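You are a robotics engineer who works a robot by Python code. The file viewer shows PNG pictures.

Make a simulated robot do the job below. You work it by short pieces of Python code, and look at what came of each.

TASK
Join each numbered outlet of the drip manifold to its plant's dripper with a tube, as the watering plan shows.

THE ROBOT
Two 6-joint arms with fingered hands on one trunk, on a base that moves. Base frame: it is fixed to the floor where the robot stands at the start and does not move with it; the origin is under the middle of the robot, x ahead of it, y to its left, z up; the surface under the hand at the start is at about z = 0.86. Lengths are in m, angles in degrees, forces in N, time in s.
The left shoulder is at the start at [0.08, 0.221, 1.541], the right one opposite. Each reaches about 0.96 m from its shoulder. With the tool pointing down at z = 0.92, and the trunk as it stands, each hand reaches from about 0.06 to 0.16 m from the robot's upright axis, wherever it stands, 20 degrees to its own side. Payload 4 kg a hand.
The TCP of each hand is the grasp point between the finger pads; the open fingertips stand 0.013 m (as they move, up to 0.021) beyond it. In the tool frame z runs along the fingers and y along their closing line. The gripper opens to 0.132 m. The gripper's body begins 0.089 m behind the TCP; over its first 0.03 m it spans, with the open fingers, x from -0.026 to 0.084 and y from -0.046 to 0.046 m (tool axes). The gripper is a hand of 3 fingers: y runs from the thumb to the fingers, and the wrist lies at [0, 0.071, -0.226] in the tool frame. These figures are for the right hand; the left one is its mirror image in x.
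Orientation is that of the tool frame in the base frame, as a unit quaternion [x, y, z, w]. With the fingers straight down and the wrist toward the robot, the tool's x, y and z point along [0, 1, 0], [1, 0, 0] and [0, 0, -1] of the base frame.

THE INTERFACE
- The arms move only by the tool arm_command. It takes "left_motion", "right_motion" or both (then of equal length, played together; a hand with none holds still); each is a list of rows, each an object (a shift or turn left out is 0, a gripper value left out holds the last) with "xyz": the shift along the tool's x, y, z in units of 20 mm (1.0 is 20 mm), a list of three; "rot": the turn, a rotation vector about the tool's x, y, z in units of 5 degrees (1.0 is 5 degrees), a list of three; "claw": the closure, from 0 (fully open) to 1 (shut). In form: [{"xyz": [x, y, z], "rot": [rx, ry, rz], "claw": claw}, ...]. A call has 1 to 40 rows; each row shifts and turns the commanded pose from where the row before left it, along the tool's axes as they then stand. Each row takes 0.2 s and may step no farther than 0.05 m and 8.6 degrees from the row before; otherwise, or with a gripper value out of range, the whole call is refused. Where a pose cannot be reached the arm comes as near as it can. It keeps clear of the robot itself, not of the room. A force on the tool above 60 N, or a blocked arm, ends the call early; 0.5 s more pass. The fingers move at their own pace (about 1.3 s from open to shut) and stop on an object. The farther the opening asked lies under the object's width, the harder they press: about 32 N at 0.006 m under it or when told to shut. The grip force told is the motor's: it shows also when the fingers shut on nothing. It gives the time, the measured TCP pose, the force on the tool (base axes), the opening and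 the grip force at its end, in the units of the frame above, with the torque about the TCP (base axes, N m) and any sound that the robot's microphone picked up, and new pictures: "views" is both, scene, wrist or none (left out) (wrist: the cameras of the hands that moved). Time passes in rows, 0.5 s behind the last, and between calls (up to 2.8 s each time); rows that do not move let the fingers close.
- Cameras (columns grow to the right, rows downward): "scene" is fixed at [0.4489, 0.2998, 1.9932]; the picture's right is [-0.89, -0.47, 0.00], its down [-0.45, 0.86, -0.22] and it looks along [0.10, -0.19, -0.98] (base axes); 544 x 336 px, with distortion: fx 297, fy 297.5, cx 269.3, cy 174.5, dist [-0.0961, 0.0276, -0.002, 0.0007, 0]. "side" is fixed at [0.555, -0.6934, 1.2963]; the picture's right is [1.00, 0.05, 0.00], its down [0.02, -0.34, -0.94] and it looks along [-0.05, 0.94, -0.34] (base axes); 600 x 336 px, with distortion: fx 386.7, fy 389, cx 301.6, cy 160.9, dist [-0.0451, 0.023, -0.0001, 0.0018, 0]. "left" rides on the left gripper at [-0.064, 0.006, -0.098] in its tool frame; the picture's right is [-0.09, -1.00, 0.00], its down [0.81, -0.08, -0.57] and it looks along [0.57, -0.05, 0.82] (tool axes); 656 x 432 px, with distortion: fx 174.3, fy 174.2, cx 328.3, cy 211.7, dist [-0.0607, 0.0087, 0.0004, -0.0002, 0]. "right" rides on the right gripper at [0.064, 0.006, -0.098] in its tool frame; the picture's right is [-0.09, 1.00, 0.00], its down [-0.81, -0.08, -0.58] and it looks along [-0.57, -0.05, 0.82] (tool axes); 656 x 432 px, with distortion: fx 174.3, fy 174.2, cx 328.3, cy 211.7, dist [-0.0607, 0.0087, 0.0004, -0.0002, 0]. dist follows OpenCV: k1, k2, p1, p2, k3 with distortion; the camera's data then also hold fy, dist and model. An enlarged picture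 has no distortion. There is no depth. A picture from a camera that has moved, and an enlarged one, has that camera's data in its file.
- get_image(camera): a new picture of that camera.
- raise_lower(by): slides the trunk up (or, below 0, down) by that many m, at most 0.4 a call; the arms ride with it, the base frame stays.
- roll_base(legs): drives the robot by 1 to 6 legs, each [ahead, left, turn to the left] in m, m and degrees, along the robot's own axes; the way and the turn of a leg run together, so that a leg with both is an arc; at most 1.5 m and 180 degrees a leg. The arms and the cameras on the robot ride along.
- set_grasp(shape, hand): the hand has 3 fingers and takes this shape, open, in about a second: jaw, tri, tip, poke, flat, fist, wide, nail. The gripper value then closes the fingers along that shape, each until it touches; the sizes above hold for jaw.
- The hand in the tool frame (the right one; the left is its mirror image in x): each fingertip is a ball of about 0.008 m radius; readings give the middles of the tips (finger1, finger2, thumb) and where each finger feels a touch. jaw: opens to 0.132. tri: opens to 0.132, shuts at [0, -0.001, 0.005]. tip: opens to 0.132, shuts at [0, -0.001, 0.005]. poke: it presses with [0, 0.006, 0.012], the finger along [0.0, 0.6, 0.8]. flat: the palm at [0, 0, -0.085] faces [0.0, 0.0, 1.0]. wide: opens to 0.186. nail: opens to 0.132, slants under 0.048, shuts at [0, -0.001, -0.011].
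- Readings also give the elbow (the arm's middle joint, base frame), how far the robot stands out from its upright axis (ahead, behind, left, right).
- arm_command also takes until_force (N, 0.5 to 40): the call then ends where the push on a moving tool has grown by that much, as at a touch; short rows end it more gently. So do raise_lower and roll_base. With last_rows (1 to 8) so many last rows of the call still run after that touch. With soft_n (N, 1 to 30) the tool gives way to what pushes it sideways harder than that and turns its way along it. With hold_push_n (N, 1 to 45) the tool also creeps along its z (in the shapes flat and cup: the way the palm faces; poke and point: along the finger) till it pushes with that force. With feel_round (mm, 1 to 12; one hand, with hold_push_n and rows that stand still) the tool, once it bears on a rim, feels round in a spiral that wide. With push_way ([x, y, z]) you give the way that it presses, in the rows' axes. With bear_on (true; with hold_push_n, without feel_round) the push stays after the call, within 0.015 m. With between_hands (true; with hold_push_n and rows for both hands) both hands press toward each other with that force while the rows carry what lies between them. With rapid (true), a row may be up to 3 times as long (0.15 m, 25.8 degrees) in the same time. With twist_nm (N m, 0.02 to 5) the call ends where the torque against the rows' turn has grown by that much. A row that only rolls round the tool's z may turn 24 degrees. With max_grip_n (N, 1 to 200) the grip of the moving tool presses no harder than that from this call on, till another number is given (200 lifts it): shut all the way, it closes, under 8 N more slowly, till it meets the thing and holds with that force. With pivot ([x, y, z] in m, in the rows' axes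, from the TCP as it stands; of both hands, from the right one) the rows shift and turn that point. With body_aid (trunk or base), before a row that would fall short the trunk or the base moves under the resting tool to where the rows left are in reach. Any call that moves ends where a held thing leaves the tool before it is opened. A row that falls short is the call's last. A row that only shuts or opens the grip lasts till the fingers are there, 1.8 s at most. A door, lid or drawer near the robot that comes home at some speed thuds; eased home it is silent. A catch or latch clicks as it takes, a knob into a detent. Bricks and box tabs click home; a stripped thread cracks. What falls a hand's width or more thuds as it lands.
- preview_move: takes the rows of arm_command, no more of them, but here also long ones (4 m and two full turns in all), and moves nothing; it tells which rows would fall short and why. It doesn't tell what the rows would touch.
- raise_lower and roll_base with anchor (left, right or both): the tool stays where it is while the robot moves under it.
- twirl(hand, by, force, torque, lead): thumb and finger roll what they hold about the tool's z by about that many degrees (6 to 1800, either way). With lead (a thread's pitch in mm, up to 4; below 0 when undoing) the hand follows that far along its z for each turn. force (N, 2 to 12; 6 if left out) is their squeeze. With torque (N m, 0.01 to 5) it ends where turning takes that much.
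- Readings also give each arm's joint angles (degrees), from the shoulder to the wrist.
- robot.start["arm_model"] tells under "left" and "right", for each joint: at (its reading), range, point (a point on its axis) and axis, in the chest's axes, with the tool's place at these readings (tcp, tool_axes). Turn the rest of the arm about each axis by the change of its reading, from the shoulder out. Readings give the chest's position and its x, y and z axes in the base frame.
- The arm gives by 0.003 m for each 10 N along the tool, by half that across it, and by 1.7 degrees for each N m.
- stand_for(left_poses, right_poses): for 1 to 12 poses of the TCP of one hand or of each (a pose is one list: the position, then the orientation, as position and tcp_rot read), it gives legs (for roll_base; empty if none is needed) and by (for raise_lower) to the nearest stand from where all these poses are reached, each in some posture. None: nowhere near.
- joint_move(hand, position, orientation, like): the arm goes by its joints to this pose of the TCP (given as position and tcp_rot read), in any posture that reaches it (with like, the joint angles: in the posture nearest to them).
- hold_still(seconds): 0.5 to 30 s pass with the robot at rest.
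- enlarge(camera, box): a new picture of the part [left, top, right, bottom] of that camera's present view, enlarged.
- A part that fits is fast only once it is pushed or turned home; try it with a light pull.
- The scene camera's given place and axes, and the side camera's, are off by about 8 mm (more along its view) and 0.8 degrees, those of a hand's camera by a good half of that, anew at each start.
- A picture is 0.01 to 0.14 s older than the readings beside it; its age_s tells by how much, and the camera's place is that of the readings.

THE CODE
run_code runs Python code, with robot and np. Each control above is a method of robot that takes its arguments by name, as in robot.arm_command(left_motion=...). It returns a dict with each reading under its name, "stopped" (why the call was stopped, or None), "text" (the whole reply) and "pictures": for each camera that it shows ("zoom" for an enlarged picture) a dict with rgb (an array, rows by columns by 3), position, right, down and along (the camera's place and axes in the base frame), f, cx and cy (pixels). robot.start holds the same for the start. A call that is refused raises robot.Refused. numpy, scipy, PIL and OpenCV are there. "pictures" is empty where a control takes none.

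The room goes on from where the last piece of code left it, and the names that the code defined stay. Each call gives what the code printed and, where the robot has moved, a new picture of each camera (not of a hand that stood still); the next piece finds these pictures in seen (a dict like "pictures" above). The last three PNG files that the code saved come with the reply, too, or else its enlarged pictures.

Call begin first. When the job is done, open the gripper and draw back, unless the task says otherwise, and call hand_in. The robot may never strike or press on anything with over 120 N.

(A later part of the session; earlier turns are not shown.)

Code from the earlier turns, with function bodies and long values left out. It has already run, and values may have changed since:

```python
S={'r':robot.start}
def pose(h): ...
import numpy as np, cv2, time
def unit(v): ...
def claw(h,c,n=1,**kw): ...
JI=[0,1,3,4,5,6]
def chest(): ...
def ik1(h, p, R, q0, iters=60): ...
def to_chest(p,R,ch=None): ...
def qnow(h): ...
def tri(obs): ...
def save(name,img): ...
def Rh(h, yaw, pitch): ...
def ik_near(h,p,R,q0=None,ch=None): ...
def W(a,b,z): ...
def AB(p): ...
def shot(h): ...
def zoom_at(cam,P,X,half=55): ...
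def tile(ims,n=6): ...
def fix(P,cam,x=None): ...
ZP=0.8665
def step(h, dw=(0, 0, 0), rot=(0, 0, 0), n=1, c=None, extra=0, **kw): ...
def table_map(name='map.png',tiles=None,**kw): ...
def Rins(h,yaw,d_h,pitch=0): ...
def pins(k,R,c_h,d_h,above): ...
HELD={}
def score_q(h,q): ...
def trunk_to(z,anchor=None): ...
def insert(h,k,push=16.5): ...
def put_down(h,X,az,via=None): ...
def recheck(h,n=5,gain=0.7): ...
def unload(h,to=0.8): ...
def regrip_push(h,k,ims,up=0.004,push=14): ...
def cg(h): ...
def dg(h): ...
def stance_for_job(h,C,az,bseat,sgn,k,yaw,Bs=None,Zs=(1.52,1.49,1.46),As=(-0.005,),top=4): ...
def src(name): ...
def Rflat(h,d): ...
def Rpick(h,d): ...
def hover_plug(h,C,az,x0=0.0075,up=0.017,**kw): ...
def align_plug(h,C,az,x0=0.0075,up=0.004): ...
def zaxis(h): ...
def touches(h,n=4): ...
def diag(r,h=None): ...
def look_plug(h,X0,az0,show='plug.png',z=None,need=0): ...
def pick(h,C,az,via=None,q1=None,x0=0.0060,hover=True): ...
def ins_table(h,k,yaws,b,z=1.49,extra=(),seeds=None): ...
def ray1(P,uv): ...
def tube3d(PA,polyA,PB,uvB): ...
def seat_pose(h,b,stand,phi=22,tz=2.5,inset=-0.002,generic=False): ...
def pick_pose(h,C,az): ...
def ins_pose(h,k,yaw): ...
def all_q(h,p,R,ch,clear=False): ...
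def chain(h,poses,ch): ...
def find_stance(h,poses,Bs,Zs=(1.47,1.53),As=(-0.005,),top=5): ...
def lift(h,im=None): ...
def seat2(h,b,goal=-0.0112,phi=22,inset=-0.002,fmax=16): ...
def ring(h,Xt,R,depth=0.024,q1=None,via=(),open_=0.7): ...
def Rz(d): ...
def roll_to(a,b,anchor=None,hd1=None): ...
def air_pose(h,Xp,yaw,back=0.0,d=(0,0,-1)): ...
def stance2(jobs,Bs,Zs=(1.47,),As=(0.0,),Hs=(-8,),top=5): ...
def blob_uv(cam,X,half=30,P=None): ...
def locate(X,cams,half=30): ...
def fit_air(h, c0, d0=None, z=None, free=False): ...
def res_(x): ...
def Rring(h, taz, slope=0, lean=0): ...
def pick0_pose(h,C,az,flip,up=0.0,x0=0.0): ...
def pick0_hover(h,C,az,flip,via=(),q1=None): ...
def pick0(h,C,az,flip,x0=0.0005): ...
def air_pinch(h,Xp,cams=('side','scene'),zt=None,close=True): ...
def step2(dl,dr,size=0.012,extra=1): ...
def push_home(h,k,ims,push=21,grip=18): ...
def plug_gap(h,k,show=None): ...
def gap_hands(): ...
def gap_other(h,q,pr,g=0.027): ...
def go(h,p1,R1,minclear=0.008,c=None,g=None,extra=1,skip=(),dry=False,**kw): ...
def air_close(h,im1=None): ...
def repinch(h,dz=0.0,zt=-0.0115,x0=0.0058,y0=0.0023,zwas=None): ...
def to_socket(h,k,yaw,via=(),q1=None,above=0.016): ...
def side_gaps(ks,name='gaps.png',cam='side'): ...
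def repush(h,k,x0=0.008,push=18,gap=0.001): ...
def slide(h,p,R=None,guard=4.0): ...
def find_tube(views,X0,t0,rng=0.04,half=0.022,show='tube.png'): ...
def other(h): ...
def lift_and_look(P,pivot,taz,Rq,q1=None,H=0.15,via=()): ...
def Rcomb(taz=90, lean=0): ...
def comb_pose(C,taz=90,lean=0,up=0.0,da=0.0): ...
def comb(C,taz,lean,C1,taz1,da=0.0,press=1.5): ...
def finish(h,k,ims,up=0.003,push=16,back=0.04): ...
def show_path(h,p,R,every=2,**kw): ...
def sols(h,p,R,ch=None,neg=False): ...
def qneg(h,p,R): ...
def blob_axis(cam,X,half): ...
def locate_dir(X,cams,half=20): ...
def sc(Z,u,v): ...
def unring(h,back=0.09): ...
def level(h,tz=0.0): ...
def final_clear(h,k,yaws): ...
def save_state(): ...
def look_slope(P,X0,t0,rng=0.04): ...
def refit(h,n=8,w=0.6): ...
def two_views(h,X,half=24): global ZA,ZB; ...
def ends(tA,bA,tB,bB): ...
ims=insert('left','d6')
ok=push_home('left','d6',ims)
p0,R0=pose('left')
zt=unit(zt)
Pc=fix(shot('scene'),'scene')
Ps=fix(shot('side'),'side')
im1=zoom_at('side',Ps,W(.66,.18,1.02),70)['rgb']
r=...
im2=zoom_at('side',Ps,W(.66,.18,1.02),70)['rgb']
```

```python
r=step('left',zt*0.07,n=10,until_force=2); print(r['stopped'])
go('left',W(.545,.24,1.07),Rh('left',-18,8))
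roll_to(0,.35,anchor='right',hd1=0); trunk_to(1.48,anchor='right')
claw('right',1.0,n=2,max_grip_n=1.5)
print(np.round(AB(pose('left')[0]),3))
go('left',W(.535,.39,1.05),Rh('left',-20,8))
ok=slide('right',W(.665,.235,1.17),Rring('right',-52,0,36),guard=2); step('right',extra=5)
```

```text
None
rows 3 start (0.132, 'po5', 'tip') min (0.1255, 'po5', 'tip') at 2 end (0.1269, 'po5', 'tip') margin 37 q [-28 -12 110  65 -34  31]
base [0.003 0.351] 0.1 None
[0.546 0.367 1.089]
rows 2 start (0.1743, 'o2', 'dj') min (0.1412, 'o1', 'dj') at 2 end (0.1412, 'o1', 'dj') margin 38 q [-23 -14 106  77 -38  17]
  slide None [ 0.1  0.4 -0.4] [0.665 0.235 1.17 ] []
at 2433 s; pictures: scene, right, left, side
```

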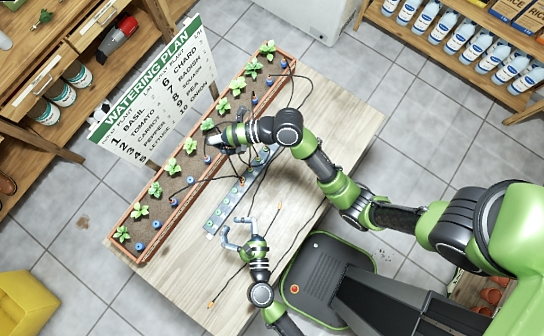

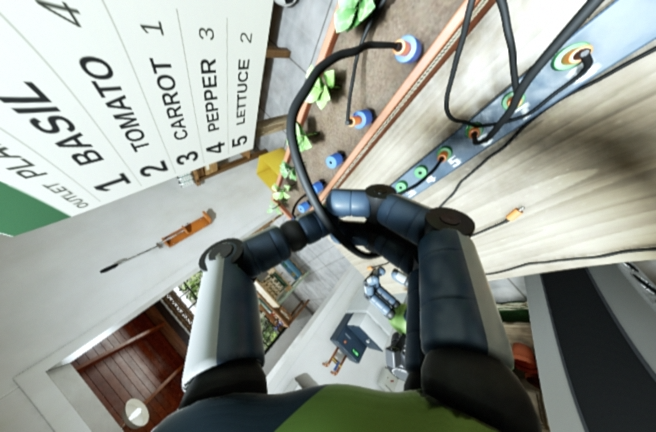

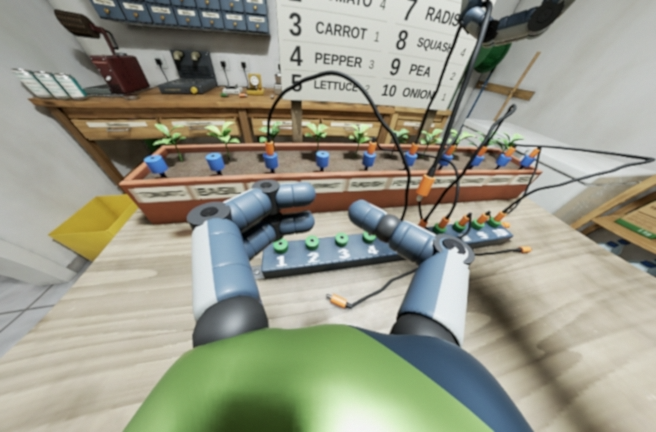

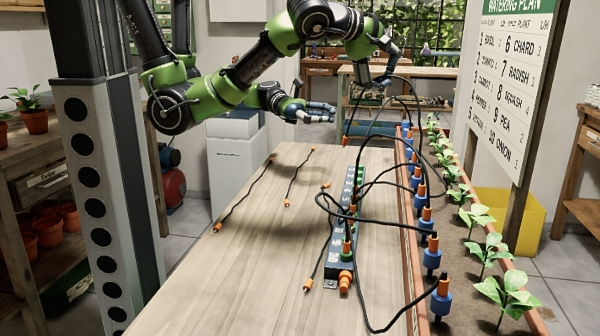

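```python
Ps=fix(shot('side'),'side'); Pl=fix(shot('left'),'left')
X=np.array(tri([(Ps,(344,141)),(Pl,(425,186))])); print(np.round(AB(X),3))
dd=unit(W(-.25,.2,-1)); claw('left',0.7,n=2)
p,R=air_pose('left',X,-18,back=.05,d=dd); print(sols('left',p,R),np.round(AB(p),3))
go('left',p,R,via=[W(.53,.32,1.05)],step=.015); step('left',extra=3)
two_views('left',X)
```

```text
[0.576 0.269 1.029]
[(12, [-43, -3, 102, 31, -30, 62]), (12, [-43, -3, 102, -149, 30, -118])] [0.54  0.271 1.044]
rows 9 start (0.1398, 'o1', 'dj') min (0.1193, 'po5', 'tip') at 9 end (0.1193, 'po5', 'tip') margin 39 q [-43  -4 102  30 -30  62]
at 2442 s; pictures: scene, left, side, loc.png
```

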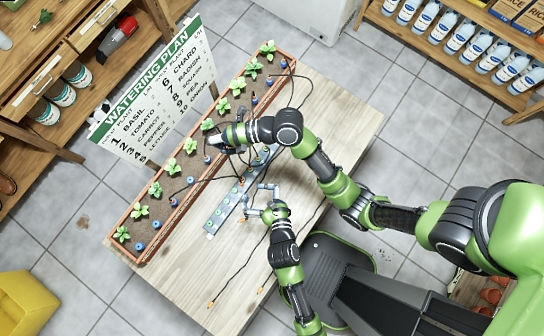

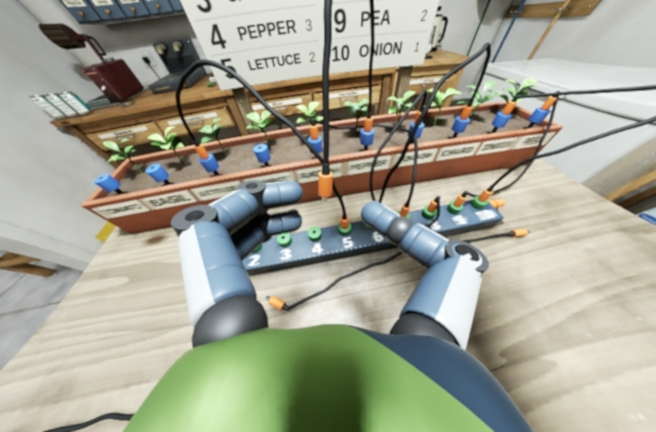

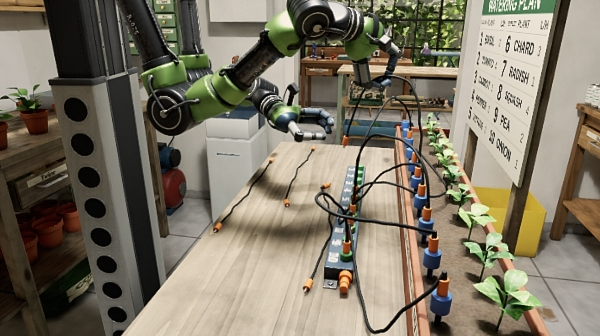

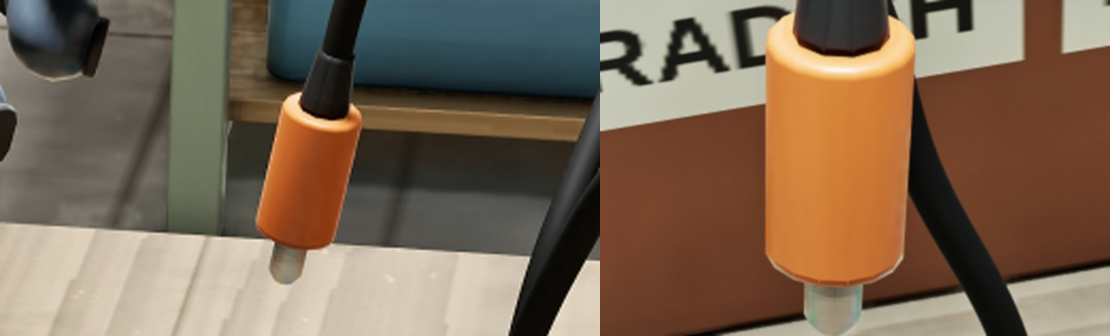

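```python
X,dd=ends((323,110),(295,231),(841,48),(835,258))
go('left',*air_pose('left',X,-18,back=.045,d=dd),step=.008,astep=3)
step('left',extra=3)
c,d=air_pinch('left',X,cams=None); refit('left')
```

```text
plug [0.578  0.2703 1.0283] [-0.17  0.14 -0.98] len 21.9 tilt 13
rows 2 start (0.1191, 'po5', 'tip') min (0.1123, 'po5', 'tip') at 2 end (0.1123, 'po5', 'tip') margin 46 q [-43  -4  99  42 -23  50]
  air: c [ 3.6  1.8 33.5] tilt y,z [0.  0.8] [28, 39, 21] rms 0.51
  air: c [ 3.6  1.9 33.3] tilt y,z [-0.   0.9] [27, 39, 21] rms 0.49
  air: c [  6.5   3.2 -11.5] tilt y,z [0.  1.2] [29, 40, 21] rms 0.43
  air: c [  6.4   3.1 -11.4] tilt y,z [-0.   1.3] [28, 40, 21] rms 0.44
  size says dz [-0.1  0.1]
  air: c [  5.9   1.9 -11.5] tilt y,z [-0.   0.9] [28, 40, 21] rms 0.46
  light [[-11.6, 4.4, -10.9], [10.8, 6.0, -10.7], [0.9, -6.3, -12.5]]
  touches [[-11.0, 4.8, -12.0], [10.9, 6.1, -12.0], [0.1, -6.2, -12.9]] axis z -13.3 gap 0.0058
  air: c [  5.4   0.3 -13.3] tilt y,z [-3.7  1.1] [29, 11, 21] rms 0.57
  air: c [  5.4   0.2 -13.2] tilt y,z [-3.7  1.1] [29, 11, 21] rms 0.54
  air: c [  5.9   0.2 -12.7] tilt y,z [-3.7  0.6] [29, 11, 21] rms 0.59
  refit z -12.8 [-12.0, -12.2, -12.9] gap 0.0059
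at 2467 s; pictures: scene, left, side, air.png
```

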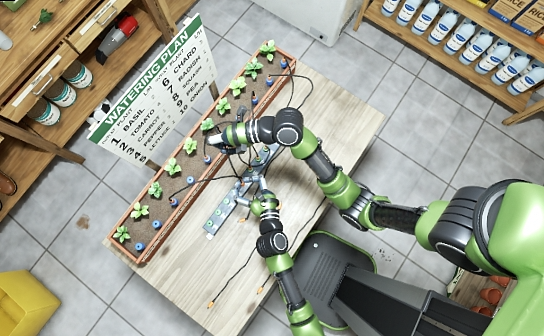

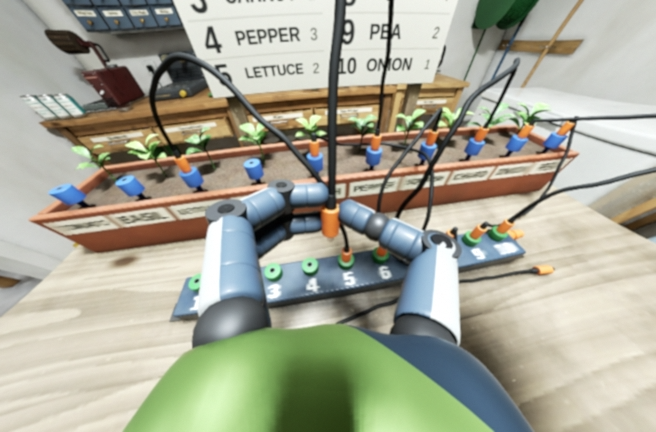

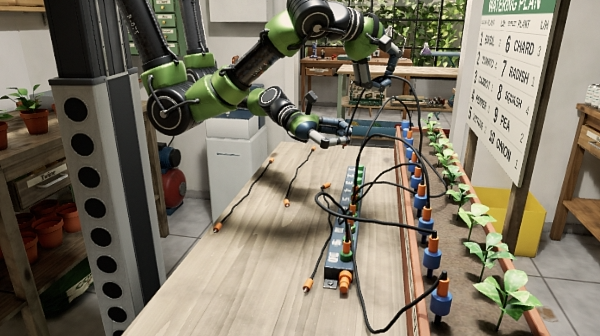

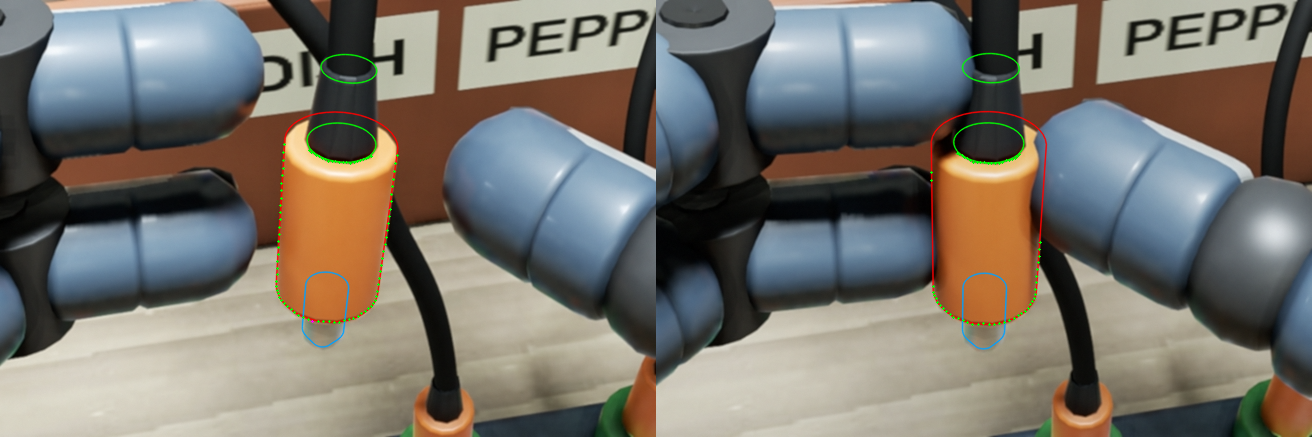

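```python
ok=slide('right',W(.665,.235,1.16),Rring('right',-54,0,15),guard=2)
unring('right'); diag(S['r'],'left')
claw('right',0.7,n=3)
go('right',W(.60,.05,1.26),Rh('right',-15,42))
refit('left'); final_clear('left','o4',(-10,-13,-16))
c,d=HELD['left']; Ri=Rins('left',-13,d); ps=pins('o4',Ri,c,d,0.02)+W(-0.03,0.005,0)
go('left',ps,Ri,step=0.012,astep=3.5,N=80); diag(S['r'],'left')
```

```text
slide None [-0.2 -0.2  0.2] [0.664 0.234 1.161] []
  unring None [0.4, 0.3, -0.2]
  unring None [0.8, -0.2, -0.2]
   F [ 0.  -0.1 -0.1] grip 12.4 gap 0.0059 tips [[-12.3, 9.5, -10.5], [11.5, 11.5, -9.8], [-0.3, -11.8, -12.0]] [[-10.6, 5.1, -12.1], [10.3, 6.2, -12.7], [-0.1, -5.2, -13.5]]
rows 12 start (0.2227, 'table', 'elbow') min (0.1926, 'table', 'elbow') at 12 end (0.1926, 'table', 'elbow') margin 9 q [  32   17  134   55 -106   93]
  air: c [  6.1   0.2 -12.5] tilt y,z [-3.8  0.3] [29, 11, 21] rms 0.52
  refit z -12.5 [-11.6, -11.9, -13.0] gap 0.0059
-10 [(17, [-38, 14, 47, -25, 28, 109]), (9, [-38, 14, 47, 155, -28, -71])] [(-0.0034, 'o4', 'tip'), (-0.0032, 'o3', 'dj'), (0.0022, 'po5', 'dj'), (0.0061, 'o5', 'dj')]
-13 [(18, [-37, 14, 47, -33, 30, 116]), (17, [-37, 14, 47, 147, -30, -64])] [(-0.0034, 'o4', 'tip'), (-0.0032, 'o3', 'dj'), (0.0037, 'po5', 'dj'), (0.0068, 'o5', 'dj')]
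-16 [(20, [-35, 14, 47, 139, -33, -57]), (20, [-35, 14, 47, -41, 33, 123])] [(-0.0034, 'o4', 'tip'), (-0.0033, 'o3', 'mid'), (0.0053, 'po5', 'dj'), (0.0075, 'table', 'wrist')]
rows 12 start (0.0827, 'po5', 'tip') min (0.0298, 'o3', 'dj') at 12 end (0.0298, 'o3', 'dj') margin 25 q [-39   5  66 139 -22 -55]
   F [0.6 0.4 0.1] grip 12.1 gap 0.0061 tips [[-12.3, 9.5, -10.5], [11.5, 11.5, -9.8], [-0.3, -11.8, -12.0]] [[-11.2, 4.8, -11.9], [11.1, 5.6, -12.2], [0.8, -5.2, -13.4]]
at 2492 s; pictures: scene, right, left, side, 3814_zoom.png
```

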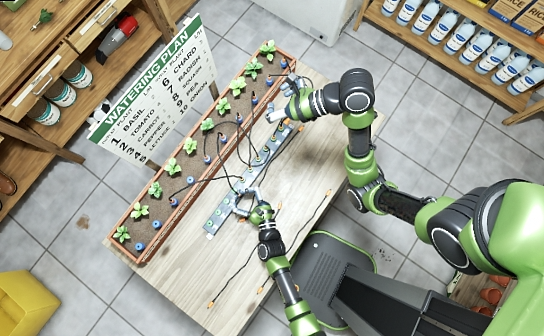

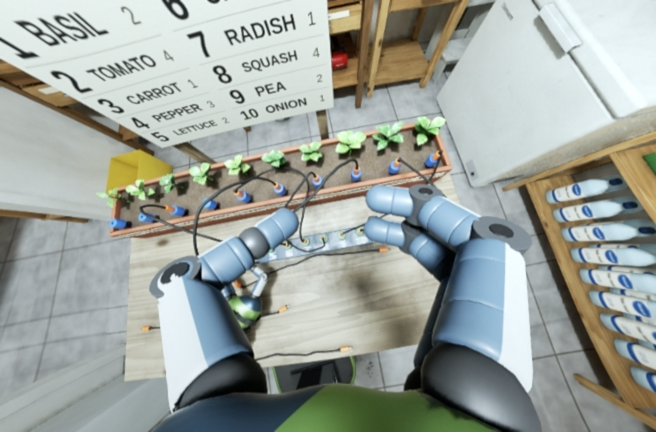

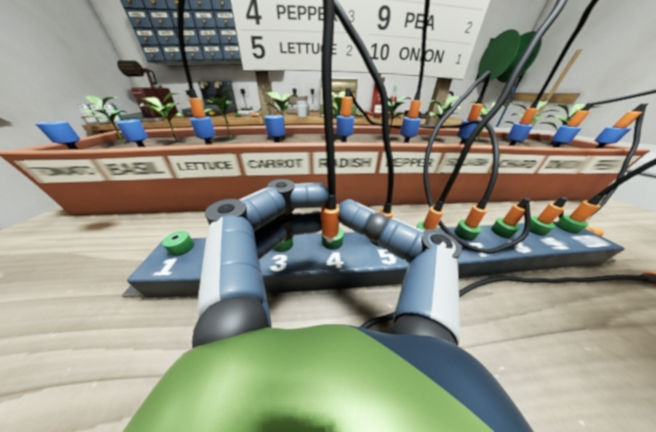

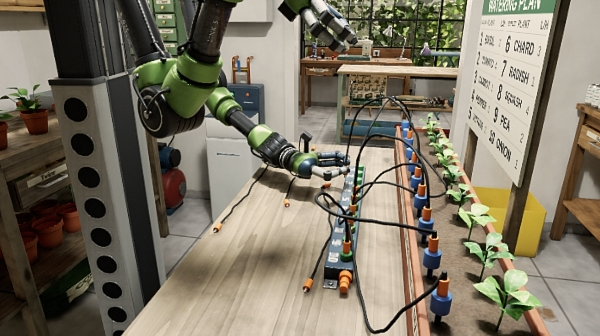

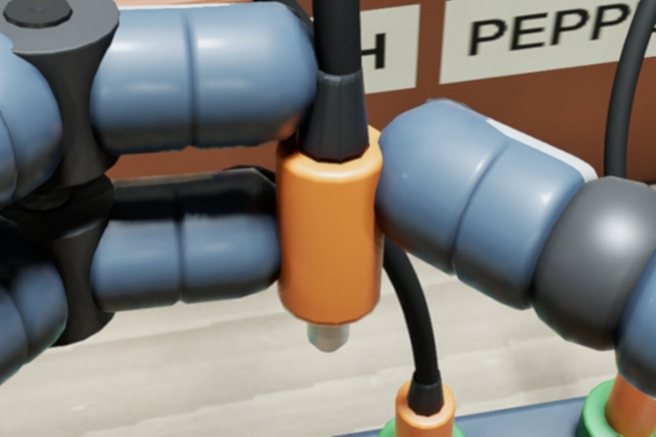

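```python
to_socket('left','o4',-13); level('left',1.5)
ims=insert('left','o4')
```

```text
rows 3 start (0.0291, 'o3', 'dj') min (0.0058, 'po5', 'dj') at 3 end (0.0058, 'po5', 'dj') margin 24 q [-37  10  58 139 -25 -55]
  air: c [  6.2   0.2 -12.5] tilt y,z [-3.8  0.1] [29, 13, 21] rms 0.53
  hole-tip (a,b,z) mm [ -0.16   0.26 -15.3 ] hole-known [0.15 0.26] rad 3.97 rms 0.02 ok lean [ 0.8 -0.2]
  hole-tip (a,b,z) mm [-0.84  0.32 -8.34] hole-known [-0.84  0.96] rad 3.98 rms 0.02 ok lean [0.1 0.1]
  hole-tip (a,b,z) mm [ 0.06 -0.81 -5.6 ] hole-known [-0.26  0.64] rad 3.98 rms 0.03 ok lean [ 0.1 -0.1]
  first touch: depth 1.8 mm [-1.7, 0.1, 1.1] [0.01, 0.05, -0.04] []
at 2497 s; pictures: scene, left, side, ins.png
```

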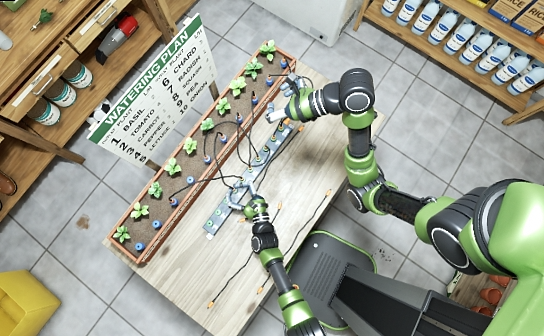

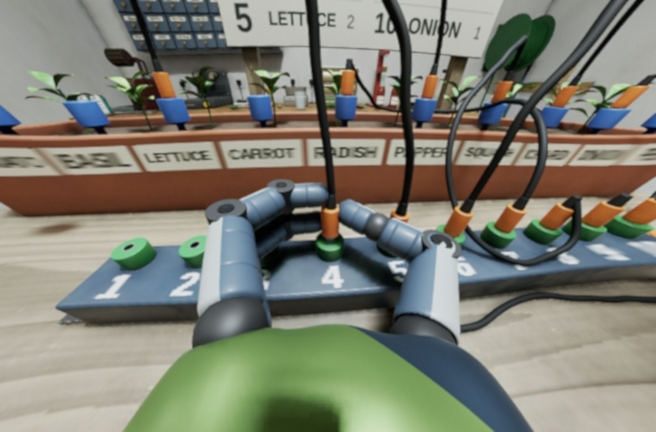

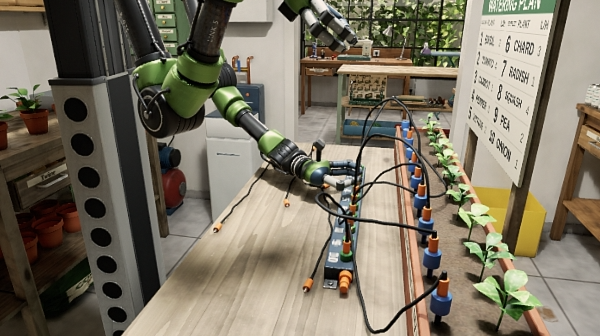

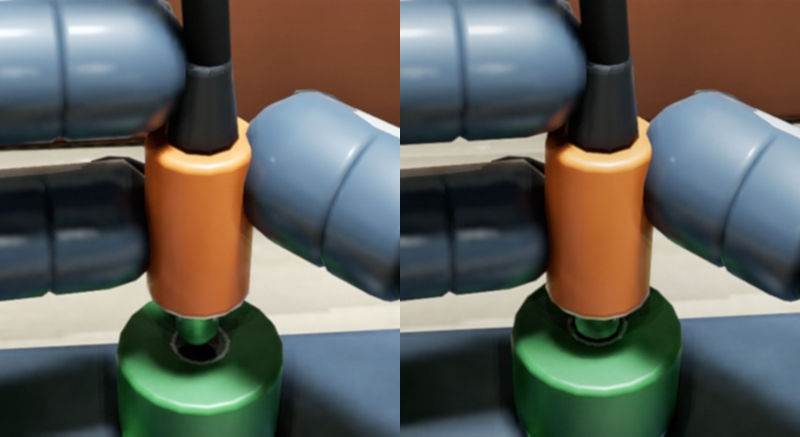

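```python
step('left',[-0.0005,0,0],extra=1)
ok=push_home('left','o4',ims); print(ok)
if ok: finish('left','o4',ims)
```

```text
pushed: depth 9.8 mm [0.1, 0.8, 4.7] [-0.02, 0.04, -0.02] ['heard: snap'] stopped in row 20 (left hand): the force on the tool changed by as muc
True
  pull [ 0.76 -0.47 -2.7 ] []
  plug in tool [ 10.1   0.7 -12.9]
  regrip [[-10.8, 4.4, -11.8], [11.0, 7.2, -10.7], [0.4, -6.4, -13.0]]
  second push [] stopped in row 12 (left hand): the force on the tool changed
  left at [-1.63  2.11  2.9 ]
  back None [0.3, -0.2, -0.1] []
at 2521 s; pictures: scene, left, side, ins.png
```

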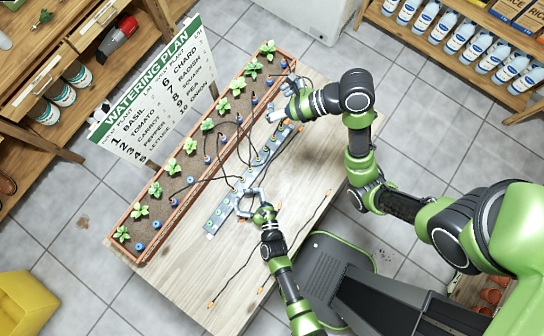

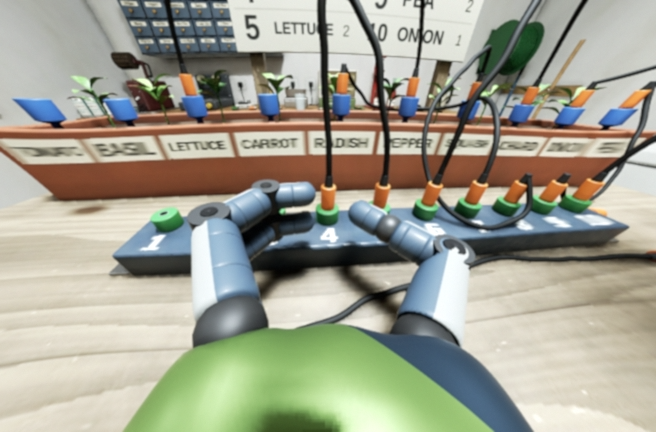

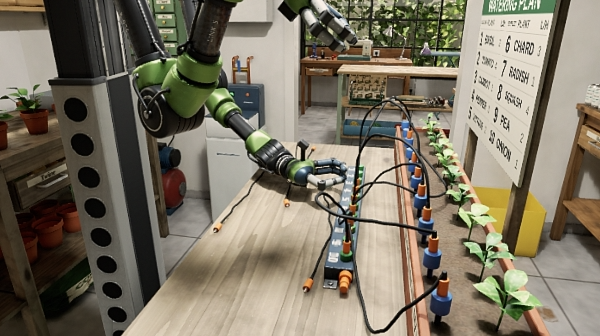

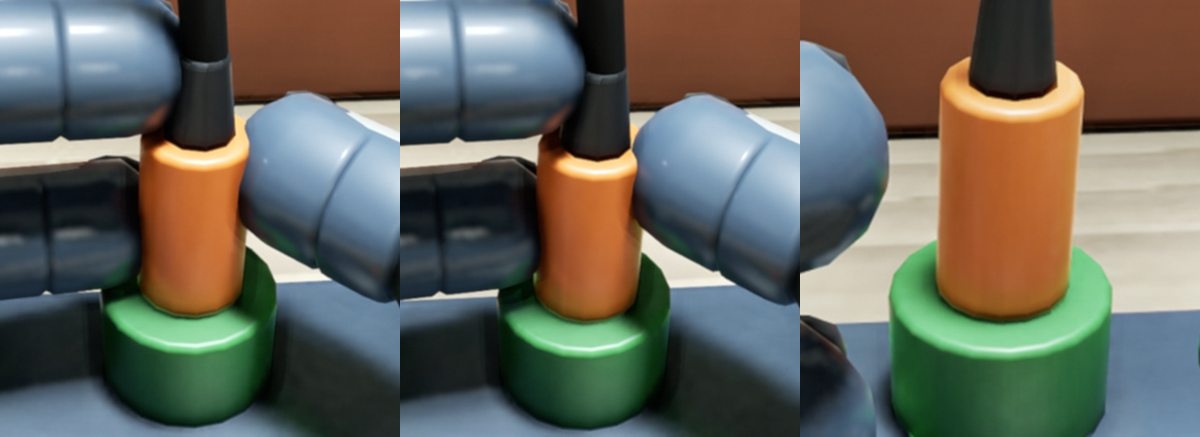

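```python
save_state()
R=pose('left')[1]; r=step('left',-R[:,2]*0.015+W(0,0.02,0.06),n=10,until_force=2.5); print(r['stopped'])
go('left',W(.53,.58,1.10),Rh('left',-5,40),via=[W(.54,.40,1.03)])
img,g,Zs=table_map()
Ps=fix(shot('side'),'side'); Pc=fix(shot('scene'),'scene')
ZS=fix(zoom_at('side',Ps,W(.67,.32,1.03),62),'side'); ZC=fix(zoom_at('scene',Pc,W(.68,.31,1.05),55),'scene')
save('a.png',cv2.resize(ZS['rgb'],None,fx=2,fy=2,interpolation=cv2.INTER_CUBIC)); save('b.png',cv2.resize(ZC['rgb'],None,fx=2,fy=2,interpolation=cv2.INTER_CUBIC))
```

```text
None
rows 14 start (0.0566, 'po4', 'tip') min (0.0715, 'table', 'wrist') at 1 end (0.2272, 'planter', 'tip') margin 20 q [  4  -6 127  47 -80  72]
at 2527 s; pictures: scene, left, side, map.png, a.png, b.png
```

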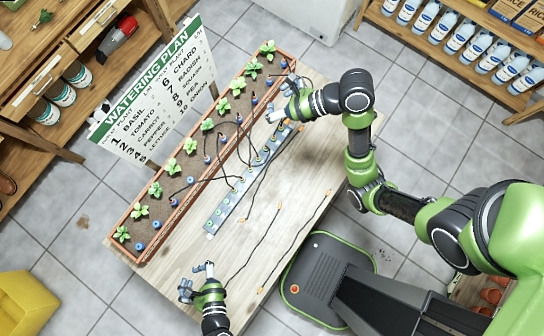

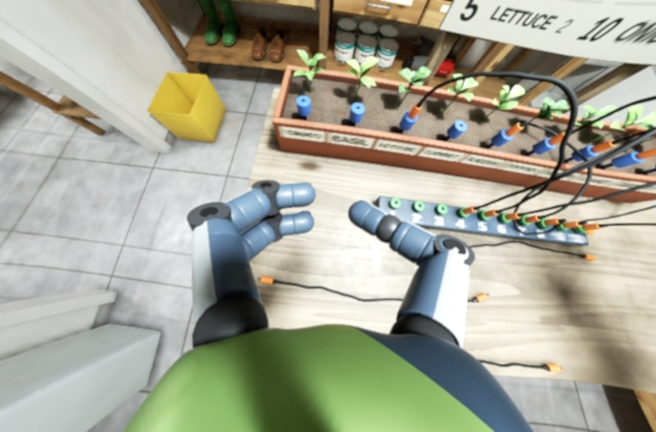

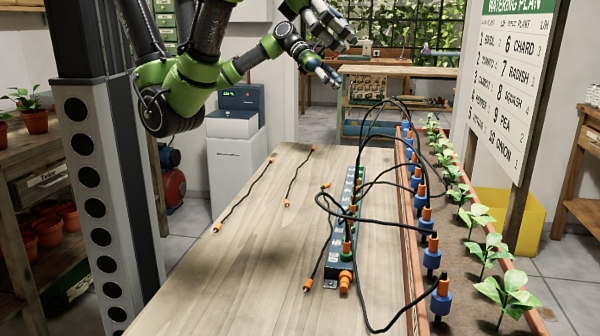

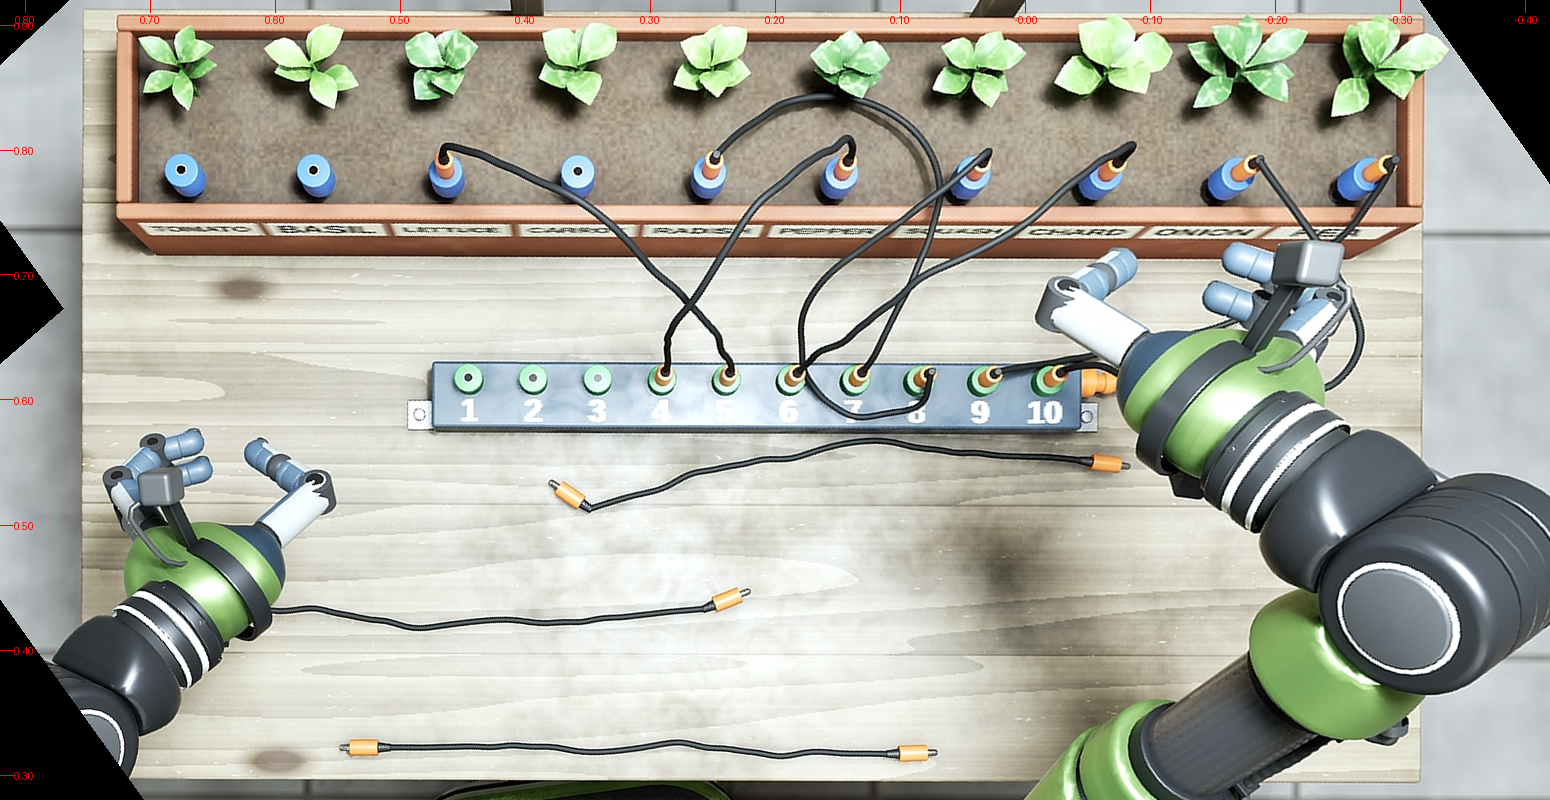

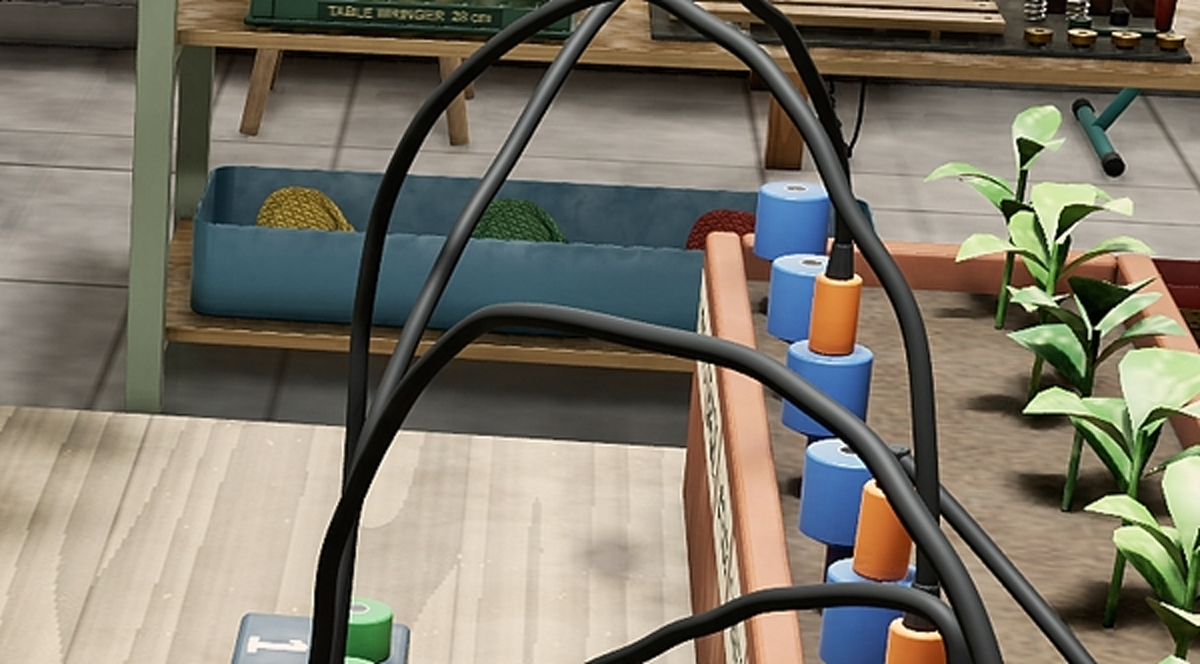

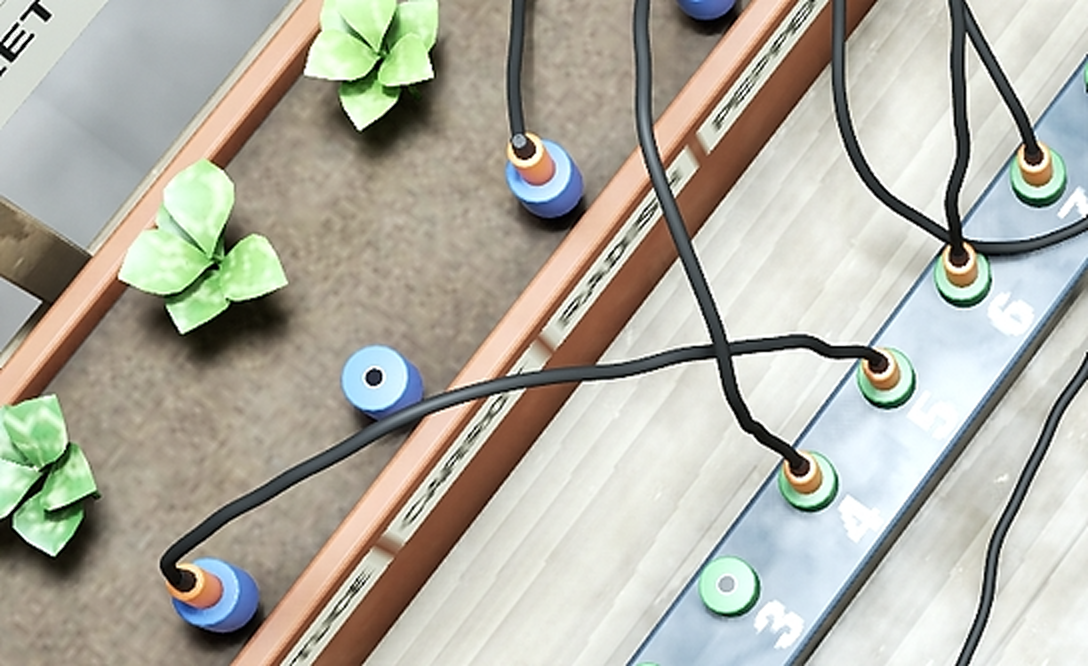

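```python
C=W(.437,.675,ZP); az=np.radians(90-7.95); Rq=Rring('right',-68,38,15)
for a in (-0.05,-0.1):
 for b in (.3,.45,.55):
  for z in (1.48,1.54):
    ch=(W(a,b,z),Rz(0))
    print(a,b,z,'F',sols('left',*pick0_pose('left',C,az,False,0.0),ch,1),' T',sols('left',*pick0_pose('left',C,az,True,0.0),ch,1),sols('left',*pick0_pose('left',C+W(.04,-.02,0),az+.25,True,0.15),ch,1),'R',sols('right',W(.48,.53,.94),Rq,ch,1),sols('right',W(.48,.53,.94)-Rq[:,2]*.07,Rq,ch,1))
```

```text
-0.05 0.3 1.48 F []  T [(18, [14, 3, 89, 17, -56, 154])] [] R [] []
-0.05 0.3 1.54 F [(7, [8, 31, 38, -11, -108, -16])]  T [(23, [14, 4, 77, 19, -46, 149])] [] R [] []
-0.05 0.45 1.48 F []  T [] [] R [] []
-0.05 0.45 1.54 F [(2, [-8, 26, 47, 0, -113, 0])]  T [] [] R [(1, [-12, 0, 85, 45, -33, 171])] []
-0.05 0.55 1.48 F []  T [] [(22, [-27, 12, 104, -21, -81, -150])] R [(5, [3, -4, 99, 49, -51, 167])] [(3, [11, -4, 108, 49, -62, 169])]
-0.05 0.55 1.54 F [(4, [-19, 28, 43, 8, -111, 12])]  T [] [(26, [-27, 9, 96, -22, -72, -146])] R [(16, [3, -3, 88, 56, -45, 156])] [(12, [11, -5, 99, 53, -56, 160])]
-0.1 0.3 1.48 F [(1, [7, 38, 36, -10, -114, -15])]  T [(16, [11, 10, 80, 15, -53, 156])] [] R [] []
-0.1 0.3 1.54 F []  T [(20, [11, 12, 67, 18, -43, 152])] [] R [] []
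-0.1 0.45 1.48 F []  T [] [] R [] []
-0.1 0.45 1.54 F []  T [] [] R [(6, [-10, 8, 76, 49, -33, 166])] [(1, [-4, 4, 89, 45, -44, 171])]
-0.1 0.55 1.48 F []  T [] [(21, [-25, 18, 94, -20, -78, -151])] R [(7, [4, 3, 91, 49, -51, 165])] [(4, [10, 3, 100, 49, -61, 168])]
-0.1 0.55 1.54 F []  T [] [(25, [-25, 17, 87, -21, -69, -147])] R [(18, [4, 5, 79, 57, -45, 154])] [(13, [10, 3, 90, 54, -55, 159])]
at 2527 s; pictures: none, as the robot has not moved
```

```python
for a,b,z in ((-.05,.55,1.54),(-.08,.55,1.54),(-.05,.58,1.54)):
    ch=(W(a,b,z),Rz(0)); q0=[q for s,q in all_q('left',*pick0_pose('left',C,az+.4,True,0.0),ch) if q[5]<0][0]
    for up in (0,0.1):
        q,e=ik1('left',*to_chest(*pick0_pose('left',C,az,True,up),ch),q0); print(a,b,z,up,np.round(q[JI]),round(e,4),score_q('left',q))
print(S['r'].get('stands out',None), [k for k in S['r'] if 'out' in k])
```

```text
-0.05 0.55 1.54 0 [ -24.    2.   80.  -14.  -44. -158.] 0.0 14.331016123656468
-0.05 0.55 1.54 0.1 [ -23.    1.   99.  -11.  -61. -162.] 0.0001 9.614408498697344
-0.08 0.55 1.54 0 [ -22.    7.   74.  -13.  -43. -159.] 0.0 13.118152789370242
-0.08 0.55 1.54 0.1 [ -22.    5.   93.  -11.  -60. -163.] 0.0001 8.540127350913394
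-0.05 0.58 1.54 0 [ -28.    4.   78.  -18.  -45. -152.] 0.0 20.106383866580728
-0.05 0.58 1.54 0.1 [ -28.    2.   97.  -14.  -62. -158.] 0.0 14.269523217885535
[0.571, 0.29, 0.299, 0.464] ['stands out', "right joints allow a turn about the tool's z of", "left joints allow a turn about the tool's z of", 'right hand out of reach, approached as far as the arm can']
at 2527 s; pictures: none, as the robot has not moved
```

```python
trunk_to(1.54); roll_to(-0.05,.55,hd1=0)
ph,Rhi=pick0_pose('left',C+W(0.01,0.02,0),az+.3,True,0.12)
go('left',ph,Rhi,q1=qneg('left',ph,Rhi),via=[W(.48,.74,1.08)],astep=7.5,N=90)
C,az,q=pick0_hover('left',C,az,True)
C2,az2,q2,_=look_plug('left',C,az+np.pi,show='b.png'); print(np.round(AB(C2),4),np.degrees(az2)+7.95,q2)
```

```text
base [-0.055  0.551] 0.1 None
rows 45 start (0.2911, 'table', 'tip') min (0.1198, 'table', 'tip') at 45 end (0.1198, 'table', 'tip') margin 20 q [ -24    3  100  -22  -69 -145]
rows 5 start (0.1211, 'table', 'tip') min (0.0198, 'table', 'tip') at 5 end (0.0198, 'table', 'tip') margin 14 q [ -24    1   85  -14  -48 -158]
  plug [0.4367 0.6753 0.8665] az 78.8 q 58
[0.4367 0.6751 0.8665] 266.94610294163533 69
at 2542 s; pictures: scene, right, left, side, plug.png, b.png
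```

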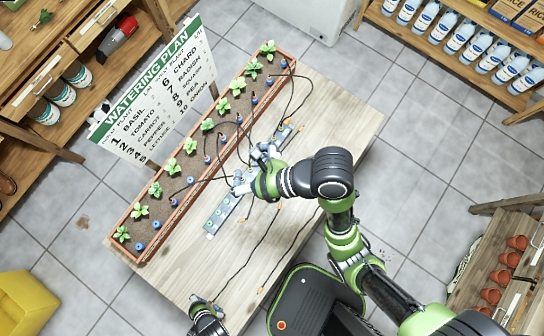

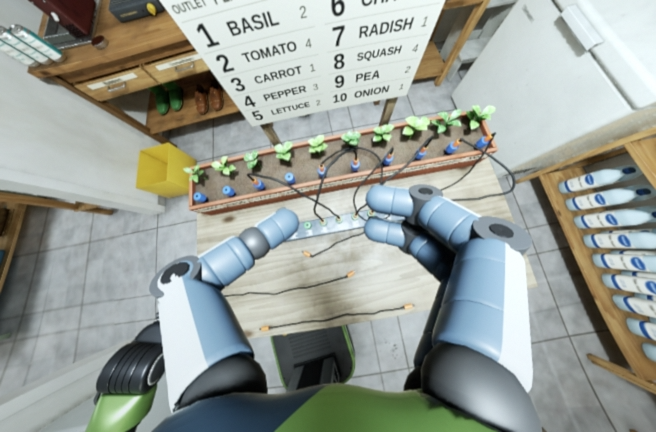

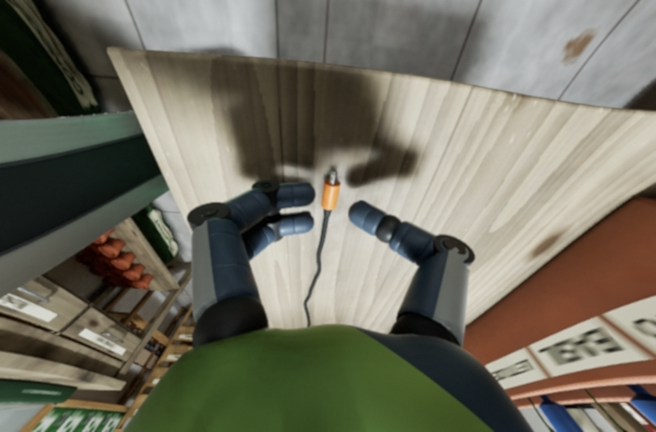

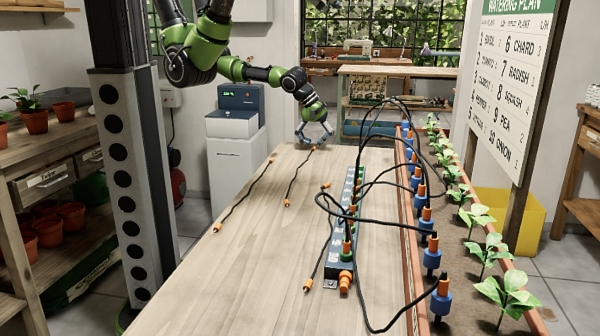

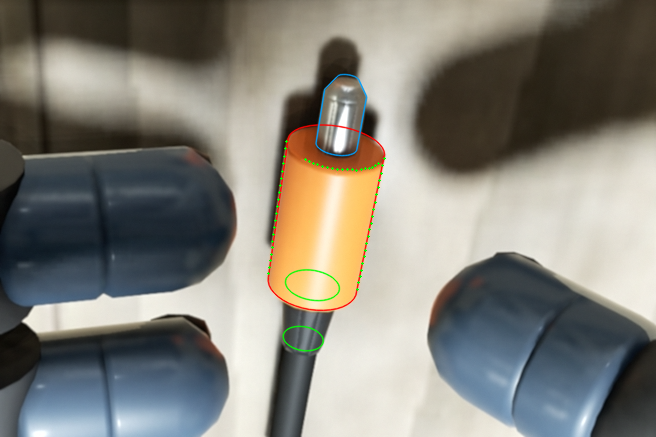

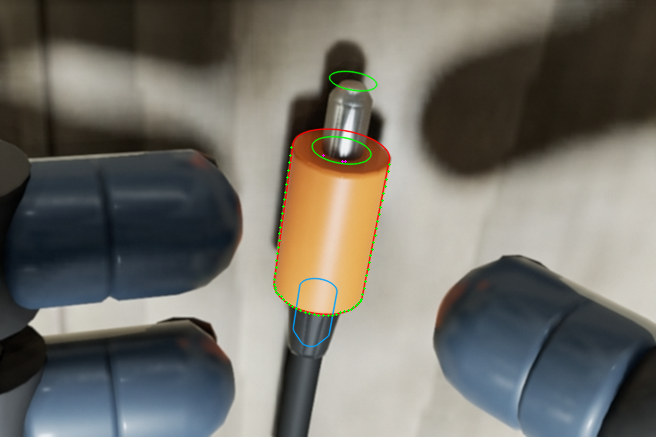

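```python
C,az=pick0('left',C,az,True,x0=0.0003)
step('left',W(0.004,-0.006,0.03),n=5); diag(S['r'],'left')
go('left',W(.485,.655,1.01),Rz(10)@pose('left')[1],step=.012); step('left',extra=3); diag(S['r'],'left')
Xt,t,ts=look_slope('left',W(.49,.535,.95),W(-0.1,-.68,0)-[0,0,.73])
```

```text
plug [0.4367 0.6753 0.8665] az 78.8 q 58 corr [ -0.7  -1.  -18. ] [-0.  -0.  -3.6]
  plug [0.4364 0.6764 0.8665] az 79.0 q 55 corr [-0.4  1.2  1.7] [0.1 0.1 0.2]
  touches [[-10.0, 6.2, -10.2], [10.9, 5.9, -10.1], [0.1, -6.1, -9.0]] gap 0.0077
   F [ 0.  -0.  -0.4] grip 7.4 gap 0.0077 tips [[-11.7, 11.9, -11.4], [12.4, 12.4, -11.1], [-0.2, -12.4, -11.9]] [[-9.4, 6.9, -9.8], [11.0, 5.9, -9.8], [-0.6, -5.9, -9.3]]
rows 12 start (0.0333, 'table', 'tip') min (0.0431, 'table', 'tip') at 1 end (0.1509, 'table', 'tip') margin 10 q [ -26   10   96  -17  -70 -155]
   F [ 0.1  0.  -0.2] grip 7.3 gap 0.0077 tips [[-11.7, 11.9, -11.4], [12.4, 12.4, -11.1], [0.2, -11.8, -12.4]] [[-9.1, 5.5, -10.3], [11.1, 5.3, -9.4], [1.0, -5.6, -9.2]]
  tube at [0.49  0.526 0.959] dir [-0.13 -0.86 -0.5 ] scores [0.77 0.91 0.86] off mm [-0. -9.  9.]
at 2557 s; pictures: scene, left, side, plug.png, pinch.png, tube.png
```

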